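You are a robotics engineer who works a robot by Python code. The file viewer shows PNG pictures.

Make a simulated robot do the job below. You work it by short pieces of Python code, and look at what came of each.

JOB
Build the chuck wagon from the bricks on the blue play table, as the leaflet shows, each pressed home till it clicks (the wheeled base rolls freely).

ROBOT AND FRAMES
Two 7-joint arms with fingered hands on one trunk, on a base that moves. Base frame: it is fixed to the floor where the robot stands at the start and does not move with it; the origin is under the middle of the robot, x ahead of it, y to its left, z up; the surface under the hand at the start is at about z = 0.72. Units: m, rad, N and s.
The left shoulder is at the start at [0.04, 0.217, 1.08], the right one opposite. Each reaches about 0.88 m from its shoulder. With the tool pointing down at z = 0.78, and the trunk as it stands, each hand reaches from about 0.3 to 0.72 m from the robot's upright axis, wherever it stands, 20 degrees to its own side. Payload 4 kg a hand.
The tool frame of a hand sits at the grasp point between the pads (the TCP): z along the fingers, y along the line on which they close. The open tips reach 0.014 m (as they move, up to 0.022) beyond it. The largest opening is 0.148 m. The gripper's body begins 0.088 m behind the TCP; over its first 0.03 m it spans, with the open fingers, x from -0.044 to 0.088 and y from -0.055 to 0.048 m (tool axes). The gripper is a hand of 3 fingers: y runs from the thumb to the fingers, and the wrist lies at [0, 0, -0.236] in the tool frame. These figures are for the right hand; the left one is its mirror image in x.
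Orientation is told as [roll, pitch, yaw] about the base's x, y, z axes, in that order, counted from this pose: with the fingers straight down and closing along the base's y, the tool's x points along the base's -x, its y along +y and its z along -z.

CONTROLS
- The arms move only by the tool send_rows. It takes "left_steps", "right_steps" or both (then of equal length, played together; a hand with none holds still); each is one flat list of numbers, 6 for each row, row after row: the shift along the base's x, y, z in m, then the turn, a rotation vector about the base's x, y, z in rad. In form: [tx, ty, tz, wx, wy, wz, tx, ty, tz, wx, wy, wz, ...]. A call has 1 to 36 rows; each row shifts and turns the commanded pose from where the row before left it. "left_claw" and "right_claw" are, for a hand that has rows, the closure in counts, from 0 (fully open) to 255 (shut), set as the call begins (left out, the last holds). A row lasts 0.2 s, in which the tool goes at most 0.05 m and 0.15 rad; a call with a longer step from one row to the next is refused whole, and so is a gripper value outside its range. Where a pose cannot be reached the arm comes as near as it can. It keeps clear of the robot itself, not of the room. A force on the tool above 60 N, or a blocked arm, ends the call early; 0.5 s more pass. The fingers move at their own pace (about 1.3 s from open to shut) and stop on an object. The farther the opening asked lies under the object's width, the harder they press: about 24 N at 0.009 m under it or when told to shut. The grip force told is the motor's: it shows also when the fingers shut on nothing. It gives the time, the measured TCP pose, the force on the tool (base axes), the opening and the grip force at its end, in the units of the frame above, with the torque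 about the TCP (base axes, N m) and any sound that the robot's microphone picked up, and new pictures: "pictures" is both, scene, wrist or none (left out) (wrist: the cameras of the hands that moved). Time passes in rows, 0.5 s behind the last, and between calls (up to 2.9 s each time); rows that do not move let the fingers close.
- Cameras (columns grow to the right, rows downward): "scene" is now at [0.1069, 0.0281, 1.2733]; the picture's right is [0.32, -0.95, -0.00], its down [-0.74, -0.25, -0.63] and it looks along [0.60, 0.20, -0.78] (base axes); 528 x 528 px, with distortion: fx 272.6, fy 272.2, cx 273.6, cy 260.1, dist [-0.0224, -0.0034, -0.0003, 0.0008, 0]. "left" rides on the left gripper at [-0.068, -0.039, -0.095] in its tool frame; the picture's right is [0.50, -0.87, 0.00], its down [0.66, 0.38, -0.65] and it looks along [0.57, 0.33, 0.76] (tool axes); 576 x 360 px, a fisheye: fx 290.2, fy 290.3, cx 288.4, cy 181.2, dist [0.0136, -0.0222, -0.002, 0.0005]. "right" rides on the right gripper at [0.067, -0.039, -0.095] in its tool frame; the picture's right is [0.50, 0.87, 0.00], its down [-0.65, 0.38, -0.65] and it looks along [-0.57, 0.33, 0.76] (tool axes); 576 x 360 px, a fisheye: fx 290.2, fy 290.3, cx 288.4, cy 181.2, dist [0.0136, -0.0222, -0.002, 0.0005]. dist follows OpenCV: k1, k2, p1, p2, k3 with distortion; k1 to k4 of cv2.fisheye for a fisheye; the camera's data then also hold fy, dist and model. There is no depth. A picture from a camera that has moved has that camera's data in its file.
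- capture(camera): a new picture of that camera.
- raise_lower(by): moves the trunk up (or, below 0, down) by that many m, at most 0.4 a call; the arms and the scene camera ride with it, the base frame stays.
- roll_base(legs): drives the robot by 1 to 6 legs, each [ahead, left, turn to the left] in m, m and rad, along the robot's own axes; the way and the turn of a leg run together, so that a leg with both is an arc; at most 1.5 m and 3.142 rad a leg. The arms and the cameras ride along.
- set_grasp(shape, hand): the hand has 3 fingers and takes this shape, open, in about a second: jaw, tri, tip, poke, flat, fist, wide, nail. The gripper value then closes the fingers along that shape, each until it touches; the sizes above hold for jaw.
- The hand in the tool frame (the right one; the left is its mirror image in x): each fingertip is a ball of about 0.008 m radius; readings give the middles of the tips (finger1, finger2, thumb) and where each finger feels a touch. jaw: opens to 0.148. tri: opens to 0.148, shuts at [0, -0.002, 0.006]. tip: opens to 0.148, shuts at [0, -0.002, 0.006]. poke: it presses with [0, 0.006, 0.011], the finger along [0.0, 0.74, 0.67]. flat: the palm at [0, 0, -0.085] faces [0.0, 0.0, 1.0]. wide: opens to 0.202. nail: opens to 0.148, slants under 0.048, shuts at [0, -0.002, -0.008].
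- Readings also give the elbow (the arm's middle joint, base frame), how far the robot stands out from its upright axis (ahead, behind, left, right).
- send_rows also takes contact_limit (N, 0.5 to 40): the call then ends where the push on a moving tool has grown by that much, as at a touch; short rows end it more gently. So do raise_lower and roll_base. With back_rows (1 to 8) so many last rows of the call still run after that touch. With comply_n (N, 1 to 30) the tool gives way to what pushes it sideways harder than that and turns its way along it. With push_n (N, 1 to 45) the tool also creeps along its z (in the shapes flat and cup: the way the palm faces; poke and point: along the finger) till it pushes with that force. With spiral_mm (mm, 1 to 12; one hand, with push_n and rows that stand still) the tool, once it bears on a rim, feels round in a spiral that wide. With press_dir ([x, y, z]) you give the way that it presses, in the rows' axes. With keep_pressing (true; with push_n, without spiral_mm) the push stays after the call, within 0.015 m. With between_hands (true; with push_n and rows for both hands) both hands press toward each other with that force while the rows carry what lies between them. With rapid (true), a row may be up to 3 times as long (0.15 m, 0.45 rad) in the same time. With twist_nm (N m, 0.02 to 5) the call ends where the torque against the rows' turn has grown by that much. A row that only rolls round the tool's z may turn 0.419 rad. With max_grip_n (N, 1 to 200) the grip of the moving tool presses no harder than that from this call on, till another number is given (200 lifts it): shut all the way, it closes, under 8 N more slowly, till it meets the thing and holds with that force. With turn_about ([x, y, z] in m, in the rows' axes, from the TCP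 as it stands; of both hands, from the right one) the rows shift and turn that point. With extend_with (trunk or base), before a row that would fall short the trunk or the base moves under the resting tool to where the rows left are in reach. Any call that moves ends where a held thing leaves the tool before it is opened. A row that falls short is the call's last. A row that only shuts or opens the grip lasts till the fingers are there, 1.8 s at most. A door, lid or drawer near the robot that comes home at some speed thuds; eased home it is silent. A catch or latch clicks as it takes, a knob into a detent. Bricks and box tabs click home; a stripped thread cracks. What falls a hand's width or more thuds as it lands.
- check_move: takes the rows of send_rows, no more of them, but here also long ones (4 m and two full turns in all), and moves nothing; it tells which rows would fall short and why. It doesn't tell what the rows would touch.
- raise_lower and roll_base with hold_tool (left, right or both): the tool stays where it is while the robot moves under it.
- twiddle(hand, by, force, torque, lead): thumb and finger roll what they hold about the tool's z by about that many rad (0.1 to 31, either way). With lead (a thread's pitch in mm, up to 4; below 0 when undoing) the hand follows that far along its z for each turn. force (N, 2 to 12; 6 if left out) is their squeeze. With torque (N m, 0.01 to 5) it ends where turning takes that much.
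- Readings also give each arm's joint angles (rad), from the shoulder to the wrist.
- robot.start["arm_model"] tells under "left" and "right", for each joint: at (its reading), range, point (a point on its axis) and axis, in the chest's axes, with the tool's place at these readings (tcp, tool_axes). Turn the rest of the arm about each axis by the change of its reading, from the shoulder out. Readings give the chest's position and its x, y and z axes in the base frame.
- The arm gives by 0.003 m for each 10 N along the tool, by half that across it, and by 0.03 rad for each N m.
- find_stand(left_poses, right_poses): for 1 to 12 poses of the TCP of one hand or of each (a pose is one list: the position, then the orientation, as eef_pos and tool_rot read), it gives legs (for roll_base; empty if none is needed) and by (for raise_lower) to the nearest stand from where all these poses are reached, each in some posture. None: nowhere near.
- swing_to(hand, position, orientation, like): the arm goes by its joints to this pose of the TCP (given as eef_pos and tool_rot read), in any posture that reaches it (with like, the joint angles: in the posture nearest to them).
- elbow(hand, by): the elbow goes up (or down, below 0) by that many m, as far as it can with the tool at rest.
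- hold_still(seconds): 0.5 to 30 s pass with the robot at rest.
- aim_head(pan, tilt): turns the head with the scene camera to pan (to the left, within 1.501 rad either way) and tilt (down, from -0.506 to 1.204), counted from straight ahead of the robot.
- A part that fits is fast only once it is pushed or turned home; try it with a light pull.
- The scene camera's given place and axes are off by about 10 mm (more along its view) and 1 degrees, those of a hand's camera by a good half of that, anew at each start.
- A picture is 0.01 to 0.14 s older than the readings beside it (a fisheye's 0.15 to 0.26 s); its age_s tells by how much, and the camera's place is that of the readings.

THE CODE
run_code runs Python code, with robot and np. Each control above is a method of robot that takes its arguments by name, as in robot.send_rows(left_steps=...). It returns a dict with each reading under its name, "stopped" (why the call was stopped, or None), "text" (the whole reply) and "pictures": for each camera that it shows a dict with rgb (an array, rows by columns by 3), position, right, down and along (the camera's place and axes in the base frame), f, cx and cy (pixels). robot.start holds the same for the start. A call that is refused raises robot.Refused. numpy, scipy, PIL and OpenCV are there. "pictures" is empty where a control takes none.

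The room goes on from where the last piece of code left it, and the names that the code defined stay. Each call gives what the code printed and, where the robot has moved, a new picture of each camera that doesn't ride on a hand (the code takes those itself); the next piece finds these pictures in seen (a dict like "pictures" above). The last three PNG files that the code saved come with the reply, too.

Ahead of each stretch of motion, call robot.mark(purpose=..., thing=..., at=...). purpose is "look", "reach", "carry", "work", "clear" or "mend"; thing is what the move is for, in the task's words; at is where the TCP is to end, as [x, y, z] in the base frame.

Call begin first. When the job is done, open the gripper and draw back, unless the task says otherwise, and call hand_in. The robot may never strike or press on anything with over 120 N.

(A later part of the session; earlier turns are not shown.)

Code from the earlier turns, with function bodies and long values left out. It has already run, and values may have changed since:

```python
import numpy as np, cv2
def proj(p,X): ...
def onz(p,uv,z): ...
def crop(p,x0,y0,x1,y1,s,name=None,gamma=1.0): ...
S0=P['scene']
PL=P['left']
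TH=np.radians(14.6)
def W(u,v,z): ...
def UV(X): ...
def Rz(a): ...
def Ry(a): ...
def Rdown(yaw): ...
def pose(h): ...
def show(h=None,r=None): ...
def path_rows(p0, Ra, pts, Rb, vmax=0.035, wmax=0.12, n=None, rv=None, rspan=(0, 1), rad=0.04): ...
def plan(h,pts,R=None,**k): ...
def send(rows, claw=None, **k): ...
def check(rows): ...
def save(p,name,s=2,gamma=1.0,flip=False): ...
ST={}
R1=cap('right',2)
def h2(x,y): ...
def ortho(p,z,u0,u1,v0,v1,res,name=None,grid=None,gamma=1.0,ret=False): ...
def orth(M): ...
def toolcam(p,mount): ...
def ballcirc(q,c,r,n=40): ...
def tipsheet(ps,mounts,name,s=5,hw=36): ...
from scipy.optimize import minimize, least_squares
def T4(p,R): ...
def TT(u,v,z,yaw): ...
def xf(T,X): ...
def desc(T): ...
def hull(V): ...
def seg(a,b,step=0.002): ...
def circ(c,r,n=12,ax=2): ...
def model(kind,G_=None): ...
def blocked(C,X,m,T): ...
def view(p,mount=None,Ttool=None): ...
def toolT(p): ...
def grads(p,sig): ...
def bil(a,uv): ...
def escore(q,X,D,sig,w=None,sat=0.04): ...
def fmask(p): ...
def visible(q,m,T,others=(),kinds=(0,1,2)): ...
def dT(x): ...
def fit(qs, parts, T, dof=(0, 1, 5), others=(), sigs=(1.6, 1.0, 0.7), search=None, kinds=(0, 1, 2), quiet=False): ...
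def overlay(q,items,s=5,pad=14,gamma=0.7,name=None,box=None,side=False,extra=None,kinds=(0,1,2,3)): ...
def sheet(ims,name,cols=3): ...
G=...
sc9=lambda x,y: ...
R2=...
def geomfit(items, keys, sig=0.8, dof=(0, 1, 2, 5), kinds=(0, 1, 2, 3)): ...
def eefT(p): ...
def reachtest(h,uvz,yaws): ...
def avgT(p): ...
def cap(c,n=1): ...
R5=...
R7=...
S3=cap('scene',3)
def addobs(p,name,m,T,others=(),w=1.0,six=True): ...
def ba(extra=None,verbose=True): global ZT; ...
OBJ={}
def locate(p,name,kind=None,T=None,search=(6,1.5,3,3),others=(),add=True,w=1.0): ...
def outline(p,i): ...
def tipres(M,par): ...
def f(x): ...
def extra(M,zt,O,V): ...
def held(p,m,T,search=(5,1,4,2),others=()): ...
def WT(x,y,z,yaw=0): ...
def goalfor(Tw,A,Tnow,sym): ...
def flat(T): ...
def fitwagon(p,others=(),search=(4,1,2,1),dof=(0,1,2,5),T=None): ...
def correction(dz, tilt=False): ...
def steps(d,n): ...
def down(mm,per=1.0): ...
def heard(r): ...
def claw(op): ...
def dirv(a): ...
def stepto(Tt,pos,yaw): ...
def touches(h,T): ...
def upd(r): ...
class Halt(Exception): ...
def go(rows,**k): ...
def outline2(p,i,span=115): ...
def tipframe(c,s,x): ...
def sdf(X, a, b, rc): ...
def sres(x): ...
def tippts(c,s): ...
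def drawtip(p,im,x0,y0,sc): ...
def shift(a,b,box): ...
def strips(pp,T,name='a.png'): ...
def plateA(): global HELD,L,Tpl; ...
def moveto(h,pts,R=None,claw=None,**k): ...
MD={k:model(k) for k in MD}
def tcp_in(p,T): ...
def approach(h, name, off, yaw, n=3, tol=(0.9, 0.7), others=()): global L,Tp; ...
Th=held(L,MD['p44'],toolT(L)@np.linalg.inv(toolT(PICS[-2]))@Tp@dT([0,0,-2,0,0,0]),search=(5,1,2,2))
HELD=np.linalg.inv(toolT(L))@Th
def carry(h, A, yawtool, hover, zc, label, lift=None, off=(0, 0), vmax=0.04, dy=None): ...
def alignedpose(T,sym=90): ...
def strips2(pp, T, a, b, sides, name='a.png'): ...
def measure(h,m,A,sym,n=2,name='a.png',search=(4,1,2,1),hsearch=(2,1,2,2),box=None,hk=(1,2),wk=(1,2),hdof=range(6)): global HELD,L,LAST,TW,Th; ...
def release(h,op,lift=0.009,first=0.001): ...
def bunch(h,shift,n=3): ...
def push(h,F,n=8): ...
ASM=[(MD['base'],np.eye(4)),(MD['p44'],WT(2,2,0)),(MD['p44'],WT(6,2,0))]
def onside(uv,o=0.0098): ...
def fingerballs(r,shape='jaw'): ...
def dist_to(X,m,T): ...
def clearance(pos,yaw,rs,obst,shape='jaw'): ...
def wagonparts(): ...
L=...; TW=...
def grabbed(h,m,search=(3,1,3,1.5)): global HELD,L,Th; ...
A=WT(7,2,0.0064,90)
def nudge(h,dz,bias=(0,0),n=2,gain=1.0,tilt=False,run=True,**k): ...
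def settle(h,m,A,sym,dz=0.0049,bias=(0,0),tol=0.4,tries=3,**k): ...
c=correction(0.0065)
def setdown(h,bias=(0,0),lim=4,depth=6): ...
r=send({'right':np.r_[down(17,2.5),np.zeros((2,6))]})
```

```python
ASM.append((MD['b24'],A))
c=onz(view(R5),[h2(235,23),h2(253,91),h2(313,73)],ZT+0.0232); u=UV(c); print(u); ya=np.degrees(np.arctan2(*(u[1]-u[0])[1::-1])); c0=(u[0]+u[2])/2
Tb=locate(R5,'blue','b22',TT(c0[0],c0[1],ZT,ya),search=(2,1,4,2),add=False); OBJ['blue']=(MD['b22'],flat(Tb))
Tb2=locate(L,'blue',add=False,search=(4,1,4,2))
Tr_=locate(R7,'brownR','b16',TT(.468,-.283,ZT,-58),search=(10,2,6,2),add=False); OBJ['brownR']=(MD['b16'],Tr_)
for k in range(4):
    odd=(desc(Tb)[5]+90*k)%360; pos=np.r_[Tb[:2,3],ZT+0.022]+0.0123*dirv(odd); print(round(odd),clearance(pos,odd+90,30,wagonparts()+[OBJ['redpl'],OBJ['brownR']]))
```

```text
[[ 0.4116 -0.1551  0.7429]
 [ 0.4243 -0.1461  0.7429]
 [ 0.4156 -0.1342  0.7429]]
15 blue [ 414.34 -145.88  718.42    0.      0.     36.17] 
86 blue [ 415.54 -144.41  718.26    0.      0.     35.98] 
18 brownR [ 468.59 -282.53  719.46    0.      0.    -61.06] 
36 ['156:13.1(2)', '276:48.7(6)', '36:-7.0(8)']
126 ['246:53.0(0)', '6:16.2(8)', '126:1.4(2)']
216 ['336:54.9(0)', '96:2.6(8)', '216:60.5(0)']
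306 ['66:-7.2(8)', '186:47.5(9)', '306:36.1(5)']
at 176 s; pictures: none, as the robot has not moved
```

```python
robot.mark(purpose='clear',thing='green 2x4 brick',at=W(0.444,-0.097,0.81).tolist())
r=go({'right':np.array([np.r_[W(0,v*1e-3,z*1e-3),0,0,0] for v,z in [(1,6),(4,4.5),(5,1),(2,0)]])}); show('right',r)
odd=126; tl=W(0.415,-0.145,0.785)+0.0123*dirv(odd)
r=go({'right':np.array([[0,0,0,0,0,0],[0,0,0.002,0,0,0]])},claw={'right':claw(0.082)})
p0,_=pose('right')
r=go({'right':plan('right',[p0+[0,0,0.036]],Rdown(0),vmax=0.016)})
robot.mark(purpose='reach',thing='blue 2x2 brick',at=[tl[0],tl[1],ZT+0.022])
r=moveto('right',[np.r_[tl[:2],0.815],tl+[0,0,0.012]],Rdown(odd-30),claw=claw(0.044),wmax=0.14); show('right',r)
L=cap('right',2); Tp=locate(L,'blue'); TW=fitwagon(L,search=(8,1.5,1,1),T=TW@dT([-12,0,0,0,0,0]))
print(clearance(np.r_[Tp[:2,3],ZT+0.022]+0.0123*dirv(odd),odd-30,30,wagonparts()))
overlay(view(L),[(MD['b22'],Tp)]+wagonparts(),s=2,name='a.png',box=(60,0,516,300))
```

```text
right uvz [ 0.4446 -0.0965  0.775 ] rpy [ 1.49 -1.43  0.58] F [-1.5, -0.1, 3.1] T [0.06, 0.1, 0.04] open 0.0618 grip 0.1 j [1.326, 0.527, -1.536, 2.201, -2.461, 1.95, 2.59]
    tips [[0.0366, 0.021, 0.0061], [-0.0358, 0.0212, 0.0061], [-0.0003, -0.0369, 0.0063]] {'right_touch': [[0.0326, 0.021, 0.0055], [-0.0309, 0.021, 0.0057], None]}
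t 177.4 stopped None
right uvz [ 0.4092 -0.1353  0.7987] rpy [ 0.29  0.11 95.87] F [0.0, -0.6, -0.8] T [-0.01, -0.02, -0.04] open 0.0515 grip 20.5 j [1.574, 0.607, -1.787, 2.353, -2.239, 1.702, 1.136]
    tips [[0.0367, 0.0102, 0.004], [-0.0363, 0.0057, 0.0042], [-0.0003, -0.0181, 0.0003]] {'right_touch': [[0.0316, 0.0102, 0.004], [-0.032, 0.007, 0.0043], None]}
t 184.5 stopped None
87 blue [ 413.83 -145.94  721.41    0.      0.     35.65] (np.float64(0.25), 187)
fit base [437.41 -18.33 750.82   0.     0.   -86.78] n 548 score 0.073
['126:13.7(5)', '246:70.6(0)', '6:37.2(9)']
at 185 s; pictures: scene, a.png
```

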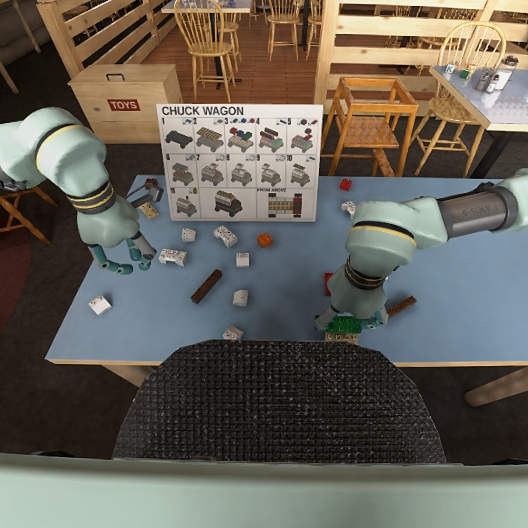

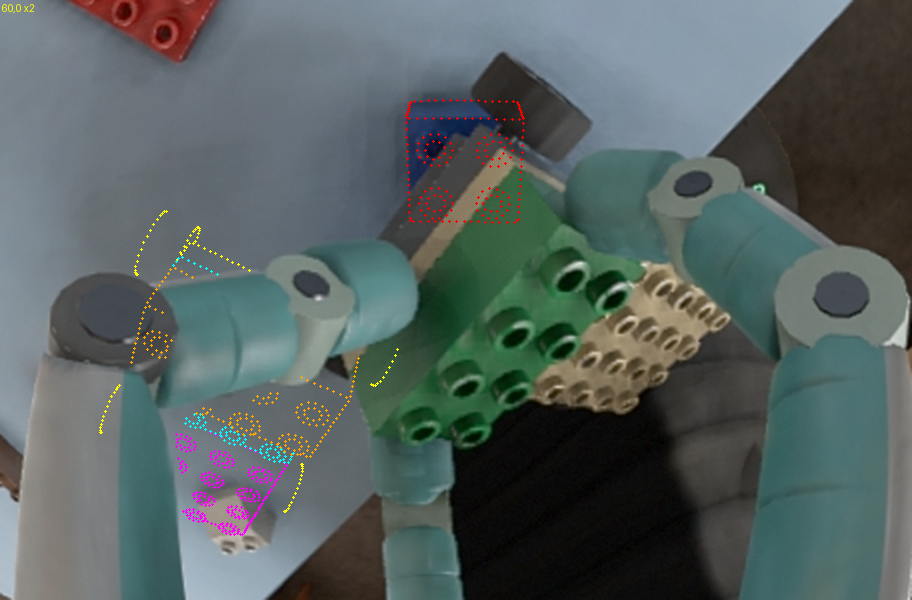

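```python
L=cap('right',3); q=view(L)
pix=np.array([((x+.5)/2-.5+60,(y+.5)/2-.5) for x,y in [(570,272),(513,330),(462,380),(421,426),(610,292),(557,343),(511,390),(470,429)]])
Xm=np.array([[x*1e-3,y*1e-3,0.0064+0.0232] for x in (56,40) for y in (-24,-8,8,24)])
T0=toolT(L)@np.linalg.inv(toolT(LAST['p']))@TT(.4448,-.0386,.7519,-90)
s=least_squares(lambda x:(proj(q,xf(T0@dT(x),Xm))-pix).ravel(),np.zeros(6)); print(s.cost); Tw_=fit(q,ASM,T0@dT(s.x),dof=range(6),sigs=(1.2,0.9,0.7))
print('wheel centres',UV(xf(Tw_,[[x*.0485,y*.0405,-.019] for x in (1,-1) for y in (1,-1)]))*1000)
print('deck corners',UV(xf(Tw_,[[x*.064,y*.032,-.009] for x in (1,-1) for y in (1,-1)]))*1000)
touches('right',np.linalg.inv(toolT(L))@Tw_); print(ST['right_wrist_force'],ST['right_ft_torque'])
S6=cap('scene',2); sheet([overlay(q,[(m,Tw_@B) for m,B in ASM],s=3,box=(220,10,460,240)),crop(S6,290,270,410,370,6,gamma=0.6)],'a.png')
```

```text
2.093156292949069
fit base [ 365.22 -133.75  752.81    2.93  -27.82   -1.96] n 765 score 0.633
wheel centres [[ 417.3878  -94.0859  760.4986]
 [ 416.5607 -174.9986  756.8312]
 [ 331.6493  -91.1577  715.229 ]
 [ 330.8222 -172.0704  711.5617]]
deck corners [[ 426.3259 -103.3972  776.1801]
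 [ 425.6724 -167.3282  773.2824]
 [ 313.1864  -99.5331  716.4429]
 [ 312.5329 -163.4642  713.5453]]
   tip [ 53.3 -36.8  21.4] touch [ 52.7 -31.8  21.4]
   tip [48.3 36.1 19.8] touch [47.6 31.7 20.3]
   tip [75.3  3.2 11.6] touch None
[0.0, -0.6, -0.8] [-0.01, -0.02, -0.04]
at 189 s; pictures: a.png
```

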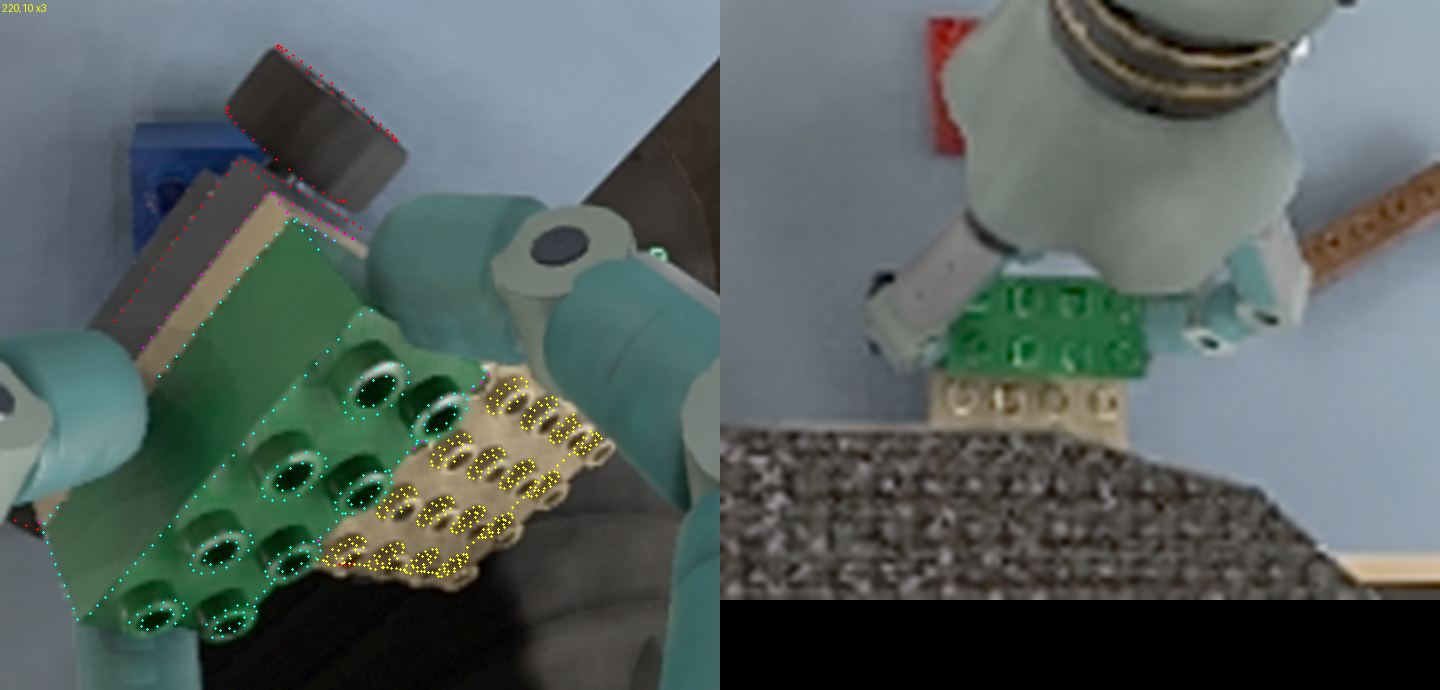

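```python
L=cap('right',3); q=view(L); piv=T4([0.05,0,0.021],np.eye(3)); res=[]
for a in (-4,0,3,6,9,12):
    t=fit(q,ASM,Tw_@piv@T4([0,0,0],Ry(a))@np.linalg.inv(piv),dof=range(6),sigs=(1.0,0.7),kinds=(1,2)); res.append(t)
```

```text
fit base [ 367.74 -131.59  750.9     4.83  -31.09   -5.05] n 533 score 0.550
fit base [ 366.62 -134.74  754.51    2.72  -28.09   -1.76] n 537 score 0.637
fit base [ 363.8  -133.97  754.76    2.92  -25.69   -1.79] n 555 score 0.862
fit base [ 361.74 -137.33  758.05    0.64  -21.94    0.73] n 559 score 0.515
fit base [ 357.93 -137.67  756.31    0.31  -20.15    3.47] n 568 score 0.442
fit base [ 356.43 -133.57  760.82    2.93  -14.68   -2.76] n 641 score 0.305
at 191 s; pictures: none, as the robot has not moved
```

```python
Tw_=res[2]; Hw=np.linalg.inv(toolT(L))@Tw_; p0,Ra=pose('right')
tl=W(0.444,-0.0865,0.822)
rows={'right':path_rows(p0,Ra,[p0+W(0.002,0,0.052),W(0.447,-0.095,0.851),tl],Rdown(7.7),vmax=0.014,wmax=0.13,rad=0.015,rspan=(0.33,0.8))}
print(len(rows['right']))
if check(rows):
    robot.mark(purpose='mend',thing='the wagon',at=W(0.444,-0.0865,0.777).tolist())
    r=go(rows); show('right',r)
    L=cap('right',1); q=view(L); best=None
    for a in (-8,-4,0,4):
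        t=fit(q,ASM,toolT(L)@Hw@piv@T4([0,0,0],Ry(a))@np.linalg.inv(piv),dof=range(6),sigs=(1.0,0.7),kinds=(1,2))
    save(L,'a.png',s=1,gamma=0.7)
```

```text
27
{'right': 'every row is in reach'}
right uvz [ 0.4442 -0.0864  0.822 ] rpy [-0.23  0.    7.97] F [1.3, 0.3, -1.6] T [-0.01, 0.0, -0.01] open 0.0515 grip 20.8 j [1.433, 0.475, -1.511, 2.185, -2.346, 2.011, 2.468]
    tips [[0.0367, 0.0102, 0.004], [-0.0363, 0.0057, 0.0042], [-0.0003, -0.0181, 0.0003]] {'right_touch': [[0.0321, 0.01, 0.004], [-0.0322, 0.0076, 0.004], None]}
t 199.1 stopped None
fit base [445.91 -47.59 773.68   5.1  -32.87 -91.34] n 514 score 0.507
fit base [443.92 -45.05 775.32   3.23 -29.76 -89.69] n 524 score 0.691
fit base [442.91 -43.01 776.8    2.38 -27.32 -88.89] n 531 score 0.415
fit base [441.82 -42.38 776.43   1.9  -26.99 -86.93] n 523 score 0.415
at 199 s; pictures: scene, a.png
```

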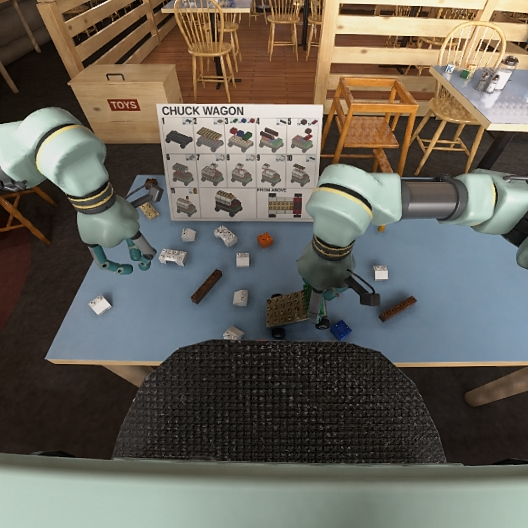

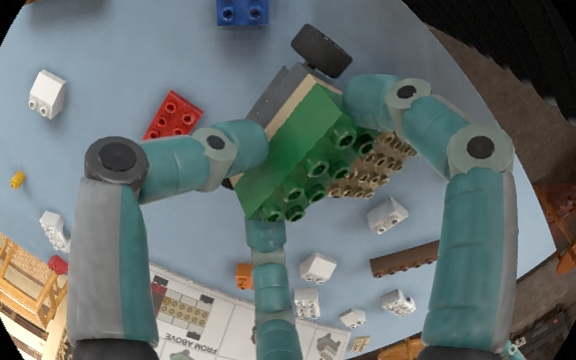

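```python
r=send({'right':np.r_[down(40,4),down(8,1.3)]},contact_limit=7); show('right',r); heard(r)
L=cap('right',2); q=view(L)
TW=fitwagon(L,T=TT(.444,-.028,.7515,-90),search=(6,1.5,3,1.5)); t=fit(q,ASM,TW,dof=range(6),sigs=(0.9,0.7),kinds=(1,2))
save(L,'a.png',s=1,gamma=0.7)
```

```text
right uvz [ 0.4429 -0.0868  0.7767] rpy [ 0.11 -0.06  7.75] F [2.6, 1.5, 4.7] T [0.12, 0.1, -0.07] open 0.0516 grip 20.0 j [1.358, 0.482, -1.583, 2.161, -2.417, 1.925, 2.492]
    tips [[0.0367, 0.0102, 0.004], [-0.037, 0.0057, 0.0039], [-0.0003, -0.0181, 0.0003]] {'right_touch': [[0.0315, 0.0101, 0.0046], [-0.0319, 0.0069, 0.0041], None]}
t 205.2 stopped None
fit base [442.62 -28.75 752.89   0.     0.   -90.02] n 990 score 0.758
fit base [442.59 -28.65 752.9    0.1    0.17 -89.93] n 617 score 0.817
at 205 s; pictures: scene, a.png
```

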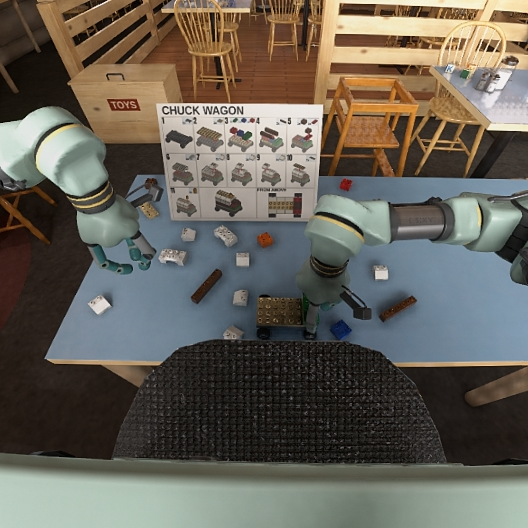

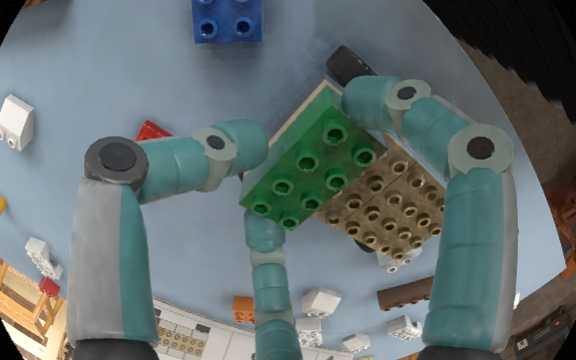

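```python
robot.mark(purpose='clear',thing='the wagon',at=W(0.443,-0.087,0.81).tolist())
r=go({'right':np.array([[0,0,0.001,0,0,0]])}); 
r=go({'right':np.zeros((1,6))},claw={'right':claw(0.092)}); show('right',r); print(claw(0.082),claw(0.092))
L=cap('right',2); TW=fitwagon(L,search=(6,1.5,3,1.5)); save(L,'a.png',s=1,gamma=0.7)
```

```text
right uvz [ 0.4426 -0.0872  0.7765] rpy [0.17 0.06 7.8 ] F [-0.2, 0.5, -0.6] T [0.01, 0.01, -0.01] open 0.0948 grip 0.1 j [1.358, 0.482, -1.583, 2.159, -2.416, 1.927, 2.491]
    tips [[0.049, 0.0275, 0.0064], [-0.0477, 0.0286, 0.006], [-0.0008, -0.0543, 0.0064]] {}
t 207.4 stopped None
114 96
fit base [442.29 -25.82 752.96   0.     0.   -89.93] n 1248 score 0.462
at 207 s; pictures: scene, a.png
```

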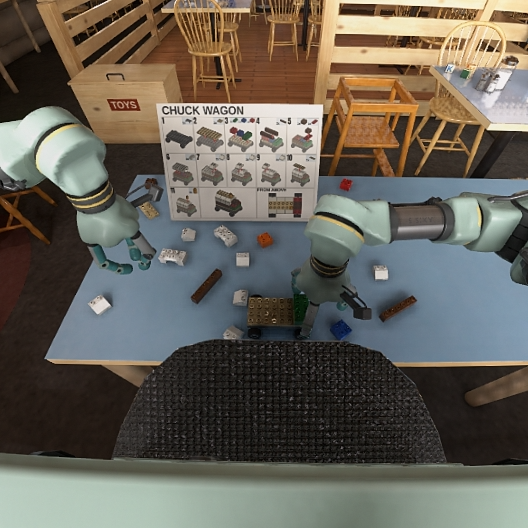

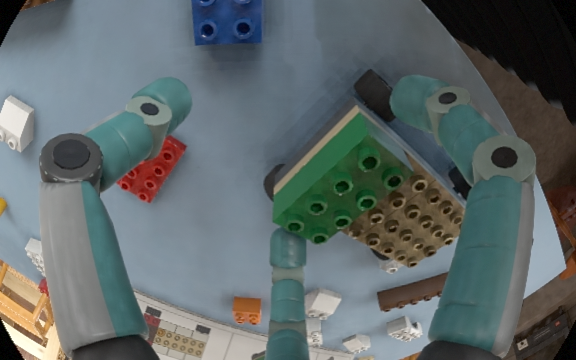

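```python
TW=fitwagon(L,T=TT(.4425,-.011,.752,-90),search=(5,1,1,1))
def letgo(h,op,**k):
    r=go({h:np.zeros((1,6))},claw={h:claw(op)},**k); show(h,r)
    if any(t is not None for t in (ST.get(h+'_touch') or [])) or abs(ST[h+'_opening']-op)>0.005: raise Halt('fingers not free')
    return r
odd=126; tl=W(0.415,-0.145,0.785)+0.0123*dirv(odd); p0,_=pose('right')
robot.mark(purpose='reach',thing='blue 2x2 brick',at=[tl[0],tl[1],ZT+0.022])
r=go({'right':plan('right',[p0+W(0,-0.012,0.032)],vmax=0.016)})
r=moveto('right',[np.r_[tl[:2],0.812],tl],Rdown(odd-30),claw=claw(0.046),wmax=0.14); show('right',r)
L=cap('right',2); Tp=locate(L,'blue'); TW=fitwagon(L,search=(6,1.5,1,1))
print(clearance(np.r_[Tp[:2,3],ZT+0.022]+0.0123*dirv(odd),odd-30,31,wagonparts()))
overlay(view(L),[(MD['b22'],Tp)]+wagonparts(),s=2,name='a.png',box=(0,0,456,300))
```

```text
fit base [442.31  -9.85 752.87   0.     0.   -89.88] n 1151 score 0.775
right uvz [ 0.4091 -0.1363  0.7849] rpy [ 0.17  0.17 95.75] F [0.5, -0.1, 0.4] T [-0.01, 0.01, -0.02] open 0.0445 grip 0.1 j [1.562, 0.6, -1.829, 2.344, -2.265, 1.665, 1.159]
    tips [[0.0271, 0.0157, 0.0057], [-0.0261, 0.0163, 0.0052], [-0.0001, -0.0306, 0.0061]] {}
t 211.9 stopped None
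94 blue [ 413.57 -145.6   719.62    0.      0.     36.12] (np.float64(0.75), 187)
fit base [442.07  -9.75 751.23   0.     0.   -89.84] n 568 score 0.637
['126:19.4(4)', '246:82.3(0)', '6:44.2(9)']
at 212 s; pictures: scene, a.png
```

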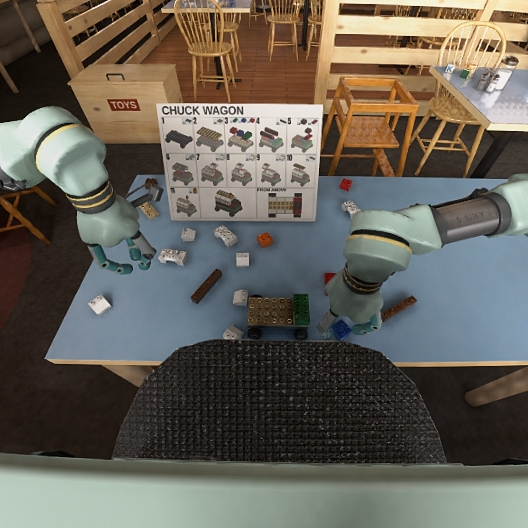

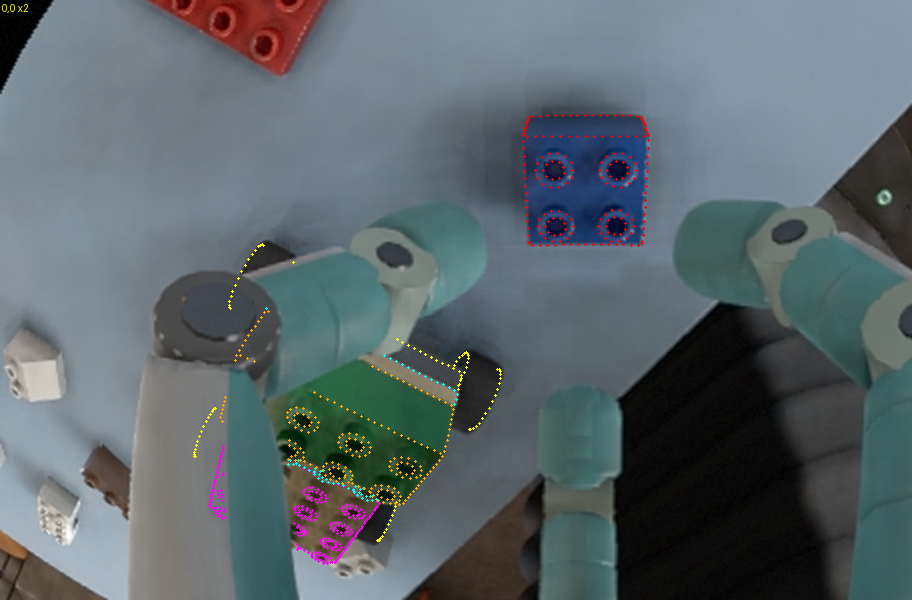

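```python
approach('right','blue',[0,12.3,21.8],desc(Tp)[5]+60,n=4,tol=(1.8,1.0))
r=go({'right':np.zeros((1,6))},claw={'right':claw(0.025)},max_grip_n=18); show('right',r)
grabbed('right',MD['b22'])
```

```text
fit b22 [ 412.69 -145.07  717.95    0.      0.     36.13] n 186 score 0.751
  err [-1.39  0.47  2.  ]
fit b22 [ 414.18 -145.09  717.74    0.      0.     36.03] n 186 score 0.682
  err [-0.72  0.43 -0.37]
right uvz [ 0.4055 -0.1361  0.7387] rpy [-0.11 -0.17 96.21] F [-0.4, -0.9, -0.6] T [0.0, 0.0, 0.02] open 0.0445 grip 0.1 j [1.464, 0.593, -1.888, 2.309, -2.384, 1.618, 1.176]
    tips [[0.0271, 0.0157, 0.0057], [-0.0261, 0.0163, 0.0052], [-0.0001, -0.0306, 0.0061]] {}
t 213.8 stopped None
right uvz [ 0.4055 -0.1359  0.7389] rpy [-0.11 -0.17 96.21] F [0.5, 0.1, 0.3] T [0.0, 0.01, 0.04] open 0.0302 grip 11.0 j [1.466, 0.593, -1.887, 2.309, -2.384, 1.618, 1.175]
    tips [[0.018, 0.0161, 0.0045], [-0.0095, 0.0065, 0.0003], [0.0006, -0.0203, 0.0057]] {'right_touch': [[0.016, 0.0125, 0.0047], [-0.0044, 0.0027, 0.0016], [0.0033, -0.0163, 0.0048]]}
t 214.9 stopped None
fit b22 [ 408.27 -142.33  720.97    4.97   -0.11   30.3 ] n 178 score 0.707
held [ 7.5437 -1.2456 18.3754]
   tip [-20.1  -1.3  14. ] touch [-16.   -0.9  13.8]
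   tip [-0.1 20.2 16.4] touch [ 1.3 13.9 15.7]
   tip [20.2 -0.4 12.8] touch [15.5 -1.1 13.7]
at 215 s; pictures: scene
```

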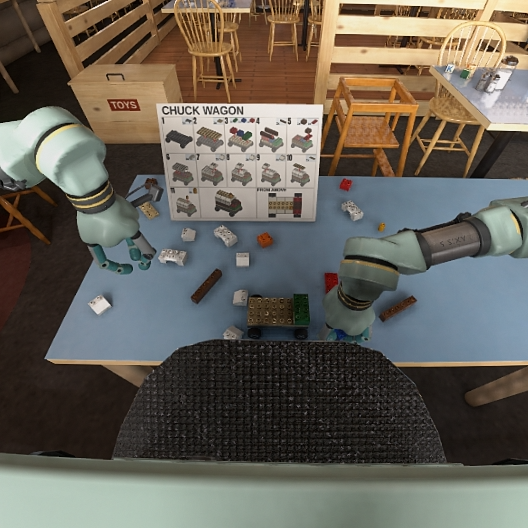

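```python
r=go({'right':np.zeros((3,6))},claw={'right':claw(0.025)},max_grip_n=5); show('right',r)
Tp=flat(Th)@dT([0,-3,-2,0,0,3]); grabbed('right',MD['b22'],search=(5,1,6,1.5))
```

```text
right uvz [ 0.4056 -0.1359  0.7386] rpy [-0.11 -0.17 96.21] F [0.4, -0.6, 0.4] T [0.01, 0.02, -0.03] open 0.0315 grip 4.2 j [1.464, 0.593, -1.888, 2.309, -2.384, 1.618, 1.175]
    tips [[0.0233, 0.0129, 0.0056], [-0.015, 0.008, 0.0031], [-0.0005, -0.0231, 0.0062]] {'right_touch': [[0.0201, 0.0075, 0.0056], None, [0.0035, -0.0175, 0.0061]]}
t 215.9 stopped None
fit b22 [ 411.55 -145.09  719.7     0.3     0.23   37.18] n 179 score 0.679
held [10.5812 -4.1888 19.3467]
   tip [-21.3  -2.1  13.6] touch [-15.   -2.1  13.6]
   tip [ 2.6 28.3 16.2] touch None
   tip [21.8 -0.2 13.3] touch [15.  -0.7 13.4]
at 216 s; pictures: scene
```

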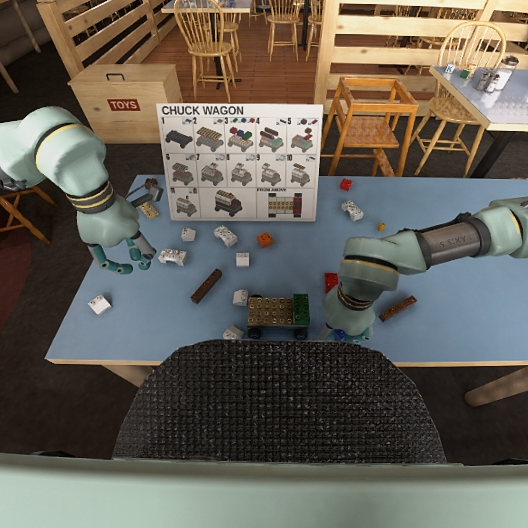

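```python
SYM=90; A=WT(4,2,0.0064)
carry('right',A,60,0.011,0.790,'blue 2x2 brick',vmax=0.03)
measure('right',MD['b22'],A,90,hsearch=(3,1,4,2),hk=(0,1,2));
```

```text
tool yaw 96.17580650618272 -> 59.156575491237575 9 rows
{'right': 'every row is in reach'}
right uvz [0.445  0.002  0.7877] rpy [ 0.   -0.06 59.2 ] F [0.7, 0.3, -0.5] T [0.02, -0.01, 0.04] open 0.0316 grip 4.5 j [1.459, 0.223, -1.656, 2.002, -2.3, 1.834, 1.747]
    tips [[0.0233, 0.0129, 0.0056], [-0.0147, 0.0093, 0.0023], [-0.0005, -0.0231, 0.0062]] {'right_touch': [[0.0199, 0.0084, 0.0061], None, [0.0032, -0.0186, 0.0064]]}
t 218.4 stopped None
fit b22 [442.48  -9.54 767.99   0.71   0.73   0.66] n 176 score 0.651
fit base [442.17 -10.38 750.5    0.     0.   -89.97] n 375 score 0.608
OFF mm [-0.84  0.31 11.09] deg [-0.73  0.7   0.62] | all edges [-0.85  0.3  11.07] | held [10.5  -4.01 19.5 ]
at 218 s; pictures: scene, a.png
```

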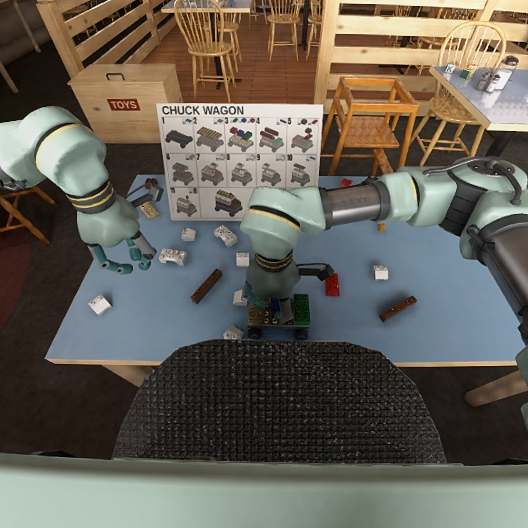

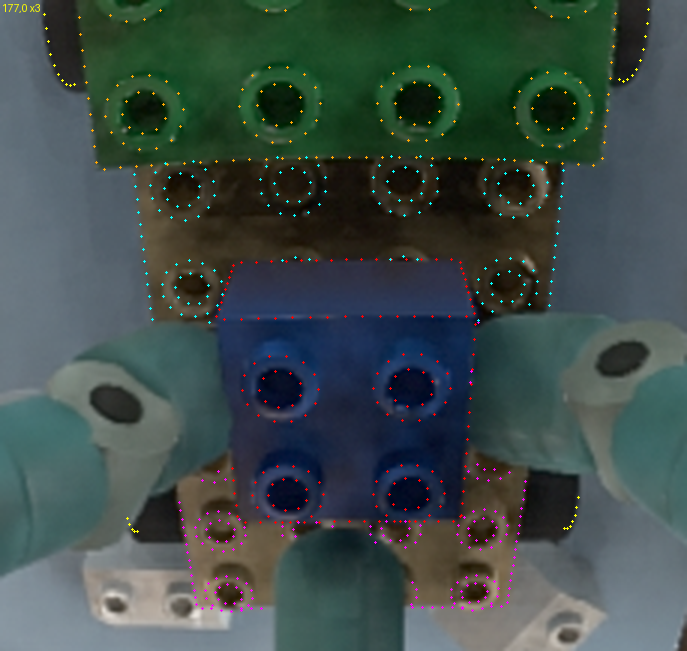

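```python
def M(h,m,sym,hk=(0,1,2),name=None,s=1.5): return measure(h,m,A,sym,search=(s,0.75,0.5,0.5),hsearch=(1,1,0,1),name=name,hk=hk)
def seat(h,m,sym,bias=(0,0),hk=(0,1,2),hov=0.0064):
    nudge(h,hov,bias=bias,tilt=np.abs(LAST['rv'][:2]).max()>1.3); M(h,m,sym,hk)
    if np.abs(LAST['off'][:2]-bias).max()>1.0: nudge(h,hov,bias=bias,n=1); M(h,m,sym,hk)
    setdown(h,bias=bias,depth=LAST['off'][2]); M(h,m,sym,hk)
robot.mark(purpose='carry',thing='blue 2x2 brick',at=(LAST['Tt'][:3,3]+correction(0.003)[:3]).tolist())
seat('right',MD['b22'],90,bias=(0.2,0))
```

```text
fit b22 [442.87  -9.57 763.82   0.39   0.84   0.22] n 175 score 0.630
fit base [442.41  -9.7  750.77   0.     0.   -90.09] n 367 score 0.635
OFF mm [-0.13  0.45  6.65] deg [-0.84  0.39  0.31] | all edges [-0.14  0.49  6.63] | held [10.53 -3.95 19.75]
STOPPED stopped in row 10 (right hand): the force on the tool changed by as much as was asked; the commanded pose now lies on the row's line, as far along as the tool got
right uvz [0.4435 0.0007 0.7805] rpy [-0.11  0.06 58.22] F [0.9, 0.0, 2.7] T [0.01, 0.0, -0.01] open 0.032 grip 5.2 j [1.443, 0.22, -1.665, 1.995, -2.314, 1.831, 1.765]
    tips [[0.0235, 0.0138, 0.005], [-0.0152, 0.0076, 0.0028], [-0.001, -0.0223, 0.0054]] {'right_touch': [[0.0201, 0.0089, 0.0064], None, [0.0033, -0.0176, 0.006]]}
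t 221.7 stopped stopped in row 10 (right hand): the force on the tool changed by as much as was asked; the commanded pose now lies on the row's line, as far along as the tool got
fit b22 [440.86 -10.19 762.07   0.63  -0.59   0.28] n 174 score 0.571
fit base [440.95 -10.33 752.39   0.     0.   -89.55] n 376 score 0.659
OFF mm [-0.14 -0.09  3.28] deg [ 0.6   0.63 -0.17] | all edges [-0.14 -0.09  3.26] | held [10.71 -3.36 18.4 ]
at 222 s; pictures: scene
```

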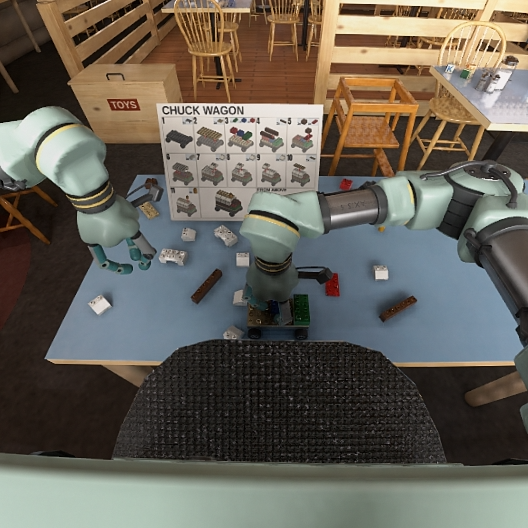

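```python
robot.mark(purpose='work',thing='blue 2x2 brick',at=(LAST['Tt'][:3,3]-[0,0,0.004]).tolist())
r=send({'right':np.r_[down(11,1.6),np.zeros((2,6))]},max_grip_n=10); show('right',r); print('HEARD',r.get('heard'))
measure('right',MD['b22'],A,90,search=(5,1,1,1),hsearch=(5,1,3,1.5),name=None,hk=(0,1,2)); touches('right',HELD)
```

```text
right uvz [0.4441 0.0015 0.7759] rpy [-0.11 -0.06 58.34] F [0.7, 0.1, 17.8] T [-0.21, 0.14, 0.1] open 0.0313 grip 10.1 j [1.436, 0.22, -1.67, 1.988, -2.32, 1.824, 1.759]
    tips [[0.022, 0.015, 0.0049], [-0.0105, 0.0062, 0.001], [-0.0004, -0.0204, 0.0045]] {'right_touch': [[0.0191, 0.0128, 0.0087], [-0.0039, 0.0035, 0.0016], [0.0025, -0.0172, 0.0049]]}
t 223.6 stopped None
HEARD None
fit b22 [441.08  -7.96 759.27   2.86   0.41   0.31] n 175 score 0.563
fit base [441.41  -8.08 751.43   0.     0.   -89.55] n 386 score 0.657
OFF mm [-0.12 -0.33  1.43] deg [-0.41  2.86 -0.15] | all edges [-0.16 -0.28  1.37] | held [ 9.72 -2.24 17.22]
   tip [-21.2  -0.7  12.2] touch [-17.8   0.4   8.4]
   tip [ 3.4 22.4 15.1] touch [ 2.2 15.4 14.9]
   tip [20.7 -0.3 12.9] touch [16.4 -1.1 12.5]
at 224 s; pictures: scene
```

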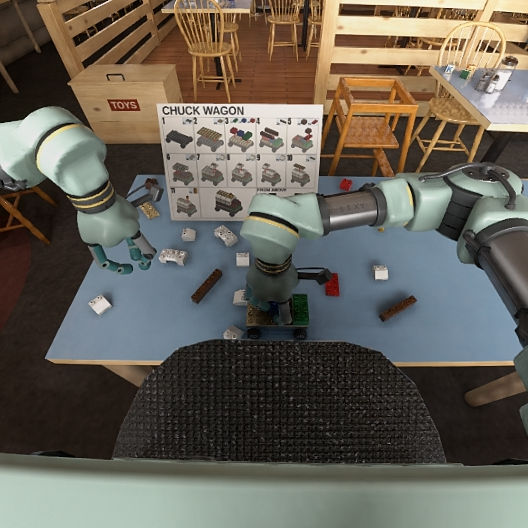

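```python
def toppress(h,T,H,F,op,unload=0.0,at=(0,0),n=7,lift=None):
    # let go, rise over the part's studs, bunch the tips, press
    if unload: go({h:down(-unload*1e3,4)})
    letgo(h,op,max_grip_n=200)
    p,_=pose(h); top=xf(flat(T),[at[0],at[1],H+G['hs']+0.0153+0.004]); dz=top[2]-p[2]
    rows=np.r_[steps([0,0,dz,0,0,0],max(2,int(dz/0.012)+1))]; go({h:rows})
    d=top-p; d[2]=0
    go({h:steps(np.r_[d,0,0,0],max(2,int(np.linalg.norm(d)/0.012)+1))},claw={h:238})
    return push(h,F,n)
r=toppress('right',Th,0.0192,24,0.046,unload=0.007)
L=cap('right',2); TW=fitwagon(L,search=(6,1,1,1),others=[(MD['b22'],TW@A)]); t=held(L,MD['b22'],TW@A,search=(1,1,0,1)); print((np.linalg.inv(TW@A)@t)[:3,3]*1000)
```

```text
right uvz [ 0.4447 -0.001   0.7768] rpy [-0.06  0.06 58.11] F [0.1, -0.2, 0.4] T [-0.03, 0.02, 0.01] open 0.0472 grip 0.1 j [1.44, 0.223, -1.669, 1.997, -2.32, 1.826, 1.765]
    tips [[0.029, 0.0172, 0.0056], [-0.0261, 0.0148, 0.0051], [-0.0001, -0.0316, 0.0065]] {}
t 226.7 stopped None
right uvz [ 0.4419 -0.0055  0.7955] rpy [-0.29 -0.17 58.17] F [-2.6, -1.5, 23.8] T [-0.03, -0.1, -0.01] open 0.0095 grip 0.1 j [1.468, 0.239, -1.648, 2.028, -2.299, 1.847, 1.768]
    tips [[0.009, 0.0048, 0.0046], [-0.0106, 0.0062, 0.0057], [-0.0005, -0.0095, 0.0038]] {'right_touch': [[0.006, 0.0048, 0.0127], None, [-0.0019, -0.0111, 0.0139]], 'heard': 'click'}
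t 231.0 stopped None
HEARD click
fit base [441.62 -13.18 751.56   0.     0.   -89.65] n 492 score 0.587
fit b22 [441.06 -13.2  758.1   -0.81  -0.03 -88.99] n 101 score 0.508
[ 0.0163 -0.5552  0.1403]
at 231 s; pictures: scene
```

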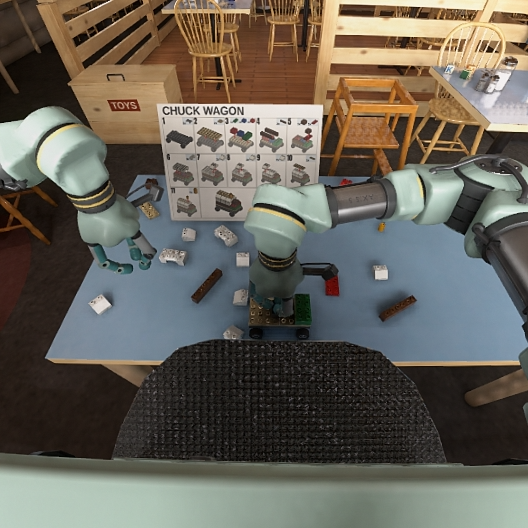

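```python
ASM.append((MD['b22'],A))
for pp,uv in [(R2,h2(286,516)),(R1,h2(293,446))]: print('red22',UV(onz(view(pp),[uv],ZT+0.011)))
print('scene',UV(onz(S3,[(346,182)],0.745)))
c=UV(onz(view(R2),[h2(286,516)],ZT+0.011))[0]
best=[]
for a in (0,30,60):
    t=fit([view(R2)],MD['b22'],TT(c[0],c[1],ZT,a),search=(6,2,15,5),sigs=(1.0,0.7)); best.append(t)
print('chair foot',UV(onz(S0,[(76,228),(88,194)],0.0)),'seat',UV(onz(S0,[(48,155),(0,180)],0.45)))
print('left cam floor pts',UV(onz(view(PL),[h2(620,525),h2(815,415),h2(440,610),h2(545,565),h2(395,485),h2(320,410)],0.0)))
print('far edge',UV(onz(view(R2),[h2(330,562),h2(500,605)],ZT)),'leaflet foot',UV(onz(view(R2),[h2(583,413),h2(450,580)],ZT)))
sheet([overlay(view(R2),[(MD['b22'],t)],s=6,pad=8) for t in best],'a.png')
```

```text
red22 [[ 0.9156 -0.2311  0.7307]]
red22 [[ 0.915  -0.2311  0.7307]]
scene [[ 0.9067 -0.239   0.745 ]]
fit b22 [ 920.05 -229.1   719.7     0.      0.    -11.36] n 201 score 0.470
fit b22 [ 919.86 -231.71  719.7     0.      0.     63.19] n 201 score 0.638
fit b22 [ 919.84 -231.71  719.7     0.      0.     63.06] n 201 score 0.638
chair foot [[1.3231 1.4325 0.    ]
 [1.6868 1.5388 0.    ]] seat [[1.474  1.4307 0.45  ]
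 [1.2208 1.5504 0.45  ]]
left cam floor pts [[-0.8721  1.1741  0.    ]
 [-0.8675  0.382   0.    ]
 [-0.8696  2.2948  0.    ]
 [-0.8876  1.5821  0.    ]
 [-0.1745  1.5584  0.    ]
 [ 0.1918  1.4172  0.    ]]
far edge [[ 0.9783 -0.1947  0.7197]
 [ 0.9633 -0.0687  0.7197]] leaflet foot [[ 0.7565 -0.1159  0.7197]
 [ 0.9464 -0.1135  0.7197]]
at 231 s; pictures: a.png
```

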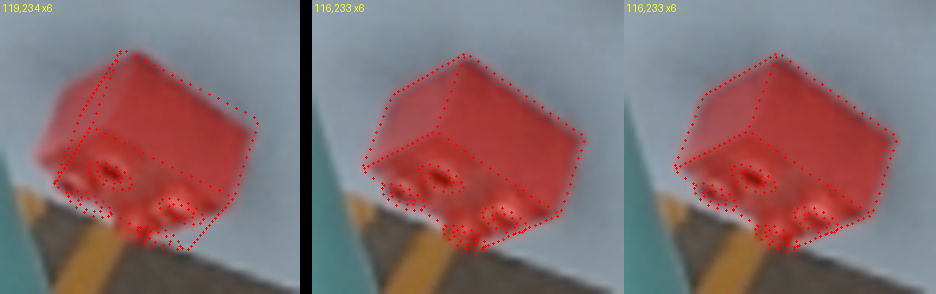

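```python
def basepose():
    x,y,a=ST['robot x, y, heading']; u=UV([x,y,0]); return np.array([u[0],u[1],np.degrees(a-TH)])
def legs(*targets):
    cur=basepose(); out=[]
    for t in targets:
        th=np.radians(t[2]-cur[2]); d=Rz(-(cur[2]+t[2])/2)@np.r_[np.array(t[:2])-cur[:2],0]/np.sinc(th/2/np.pi)
        out.append([float(d[0]),float(d[1]),float(th)]); cur=np.array(t,float)
    return out
def offtop(h,dz=0.028):
    return go({h:np.array([[0,0,dz*0.35,0,0,0],[0,0,dz*0.35,0,0,0],[0,0,dz*0.3,0,0,0]])})
HOME=basepose(); print(HOME)
robot.mark(purpose='clear',thing='blue 2x2 brick',at=W(0.44,-0.01,0.82).tolist())
r=send({'right':down(-30,10)}); show('right',r)
robot.mark(purpose='reach',thing='red 2x2 brick',at=W(0.9256,-0.221,ZT+0.022).tolist())
p0,_=pose('right')
r=moveto('right',[np.r_[p0[:2],0.83]+W(0.03,-0.05,0),W(0.66,-0.29,0.83)],Rdown(153),claw=claw(0.047),vmax=0.045,wmax=0.14); show('right',r)
lg=legs((0.060,-0.07,35),(0.105,-0.13,70)); print(lg)
r=upd(robot.roll_base(legs=lg,hold_tool='right')); show(r=r); print(basepose()); heard(r)
```

```text
[ 0.0708 -0.0106  0.0677]
right uvz [ 0.4409 -0.0055  0.814 ] rpy [ 0.11  0.06 58.17] F [0.0, 0.2, 0.0] T [0.01, -0.01, 0.0] open 0.0103 grip 0.1 j [1.504, 0.244, -1.618, 2.04, -2.257, 1.873, 1.758]
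    tips [[0.0116, 0.0075, 0.0062], [-0.0106, 0.0062, 0.0057], [-0.0005, -0.0126, 0.0062]] {}
t 232.2 stopped None
right uvz [ 0.6596 -0.2914  0.831 ] rpy [  0.    -0.11 153.33] F [0.1, -0.1, -0.2] T [-0.01, 0.02, 0.01] open 0.0468 grip 0.0 j [1.73, 0.651, -1.937, 1.311, -1.852, 1.6, -0.965]
    tips [[0.0268, 0.0144, 0.0056], [-0.0272, 0.0157, 0.006], [0.0001, -0.0312, 0.0059]] {}
t 235.7 stopped None
[[-0.028653382724709506, -0.05422435667400617, 0.6096833089891875], [-0.020524570629678607, -0.0733619217963444, 0.6108652381980153]]
left uvz [-0.0023  0.3621  0.862 ] rpy [ 0.11  0.17 55.42] F [-0.9, 0.0, -0.8] T [0.03, -0.01, -0.01] open 0.0158 grip 0.0 j [1.696, 1.004, -1.712, 2.084, -2.101, 1.822, -1.3]
    tips [[-0.0141, 0.008, 0.0057], [0.0134, 0.0078, 0.0065], [-0.0003, -0.0157, 0.0061]] {}
right uvz [ 0.6566 -0.2995  0.8319] rpy [ -0.11   0.06 152.47] F [0.7, -1.1, 0.3] T [-0.03, -0.01, 0.03] open 0.0468 grip 0.1 j [1.791, 2.449, -1.656, 2.178, -2.403, 2.114, -0.89]
    tips [[0.0268, 0.0144, 0.0056], [-0.0272, 0.0157, 0.006], [0.0001, -0.0312, 0.0059]] {}
t 246.3 stopped None
[ 0.1052 -0.1295 68.7081]
at 246 s; pictures: scene
```

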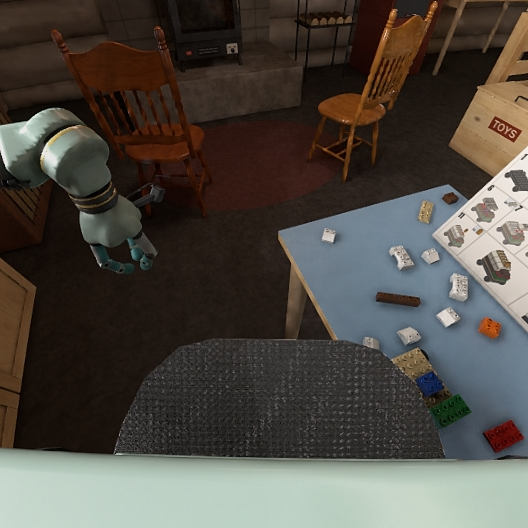

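```python
import os
S=cap('scene',3); save(S,'a.png',2); L=cap('right',2); save(L,'b.png',2,flip=True)
show(); print(basepose()); print(G, {k:desc(v[1]) for k,v in OBJ.items()})
ortho(S,ZT+0.019,0.55,1.0,-0.45,0.1,0.0006,name='c.png',grid=0.05)
```

```text
left uvz [-0.0023  0.3621  0.862 ] rpy [ 0.11  0.17 55.42] F [-0.9, 0.0, -0.8] T [0.03, -0.01, -0.01] open 0.0158 grip 0.0 j [1.696, 1.004, -1.712, 2.084, -2.101, 1.822, -1.3]
    tips [[-0.0141, 0.008, 0.0057], [0.0134, 0.0078, 0.0065], [-0.0003, -0.0157, 0.0061]] {}
right uvz [ 0.6566 -0.2995  0.8319] rpy [ -0.11   0.06 152.47] F [0.7, -1.1, 0.3] T [-0.03, -0.01, 0.03] open 0.0468 grip 0.1 j [1.791, 2.449, -1.656, 2.178, -2.403, 2.114, -0.89]
    tips [[0.0268, 0.0144, 0.0056], [-0.0272, 0.0157, 0.006], [0.0001, -0.0312, 0.0059]] {}
t 246.3 stopped None
[ 0.1052 -0.1295 68.7081]
{'P': 0.016, 'gap': 0.0002, 'hp': 0.0064, 'hb': 0.0192, 'hs': 0.004, 'rs': 0.0047, 'ri': 0.0026, 'lip': 0.004, 'rr': 0.0078, 'hd': 0.009, 'wx': 0.0485, 'wy0': 0.034, 'wy1': 0.047, 'wz': -0.019, 'wr': 0.012} {'a_old': array([404.11, 207.71, 719.7 ,   0.  ,   0.  ,  -1.85]), 'tanA': array([390.79, 153.35, 719.7 ,   0.  ,   0.  ,  -2.26]), 'w_old': array([ 659.2 , -148.76,  750.96,    0.  ,    0.  ,  -90.62]), 'wagon': array([440.28, -33.65, 750.96,   0.  ,   0.  , -89.82]), 'green': array([534.41, -42.88, 719.7 ,   0.  ,   0.  , -66.55]), 'redpl': array([ 536.23, -140.06,  719.7 ,    0.  ,    0.  ,   -3.14]), 'tanA2': array([421.84, 243.5 , 718.64,   0.  ,   0.  , 152.19]), 'tanA3': array([427.3, 249.4, 719.7,   0. ,   0. , 151.5]), 'tanB': array([ 591.92,  385.25,  716.39,    0.  ,    0.  , -124.64]), 'blue': array([ 414.34, -145.88,  718.42,    0.  ,    0.  ,   36.17]), 'brownR': array([ 468.59, -282.53,  719.46,    0.  ,    0.  ,  -61.06])}
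at 246 s; pictures: a.png, b.png, c.png
```

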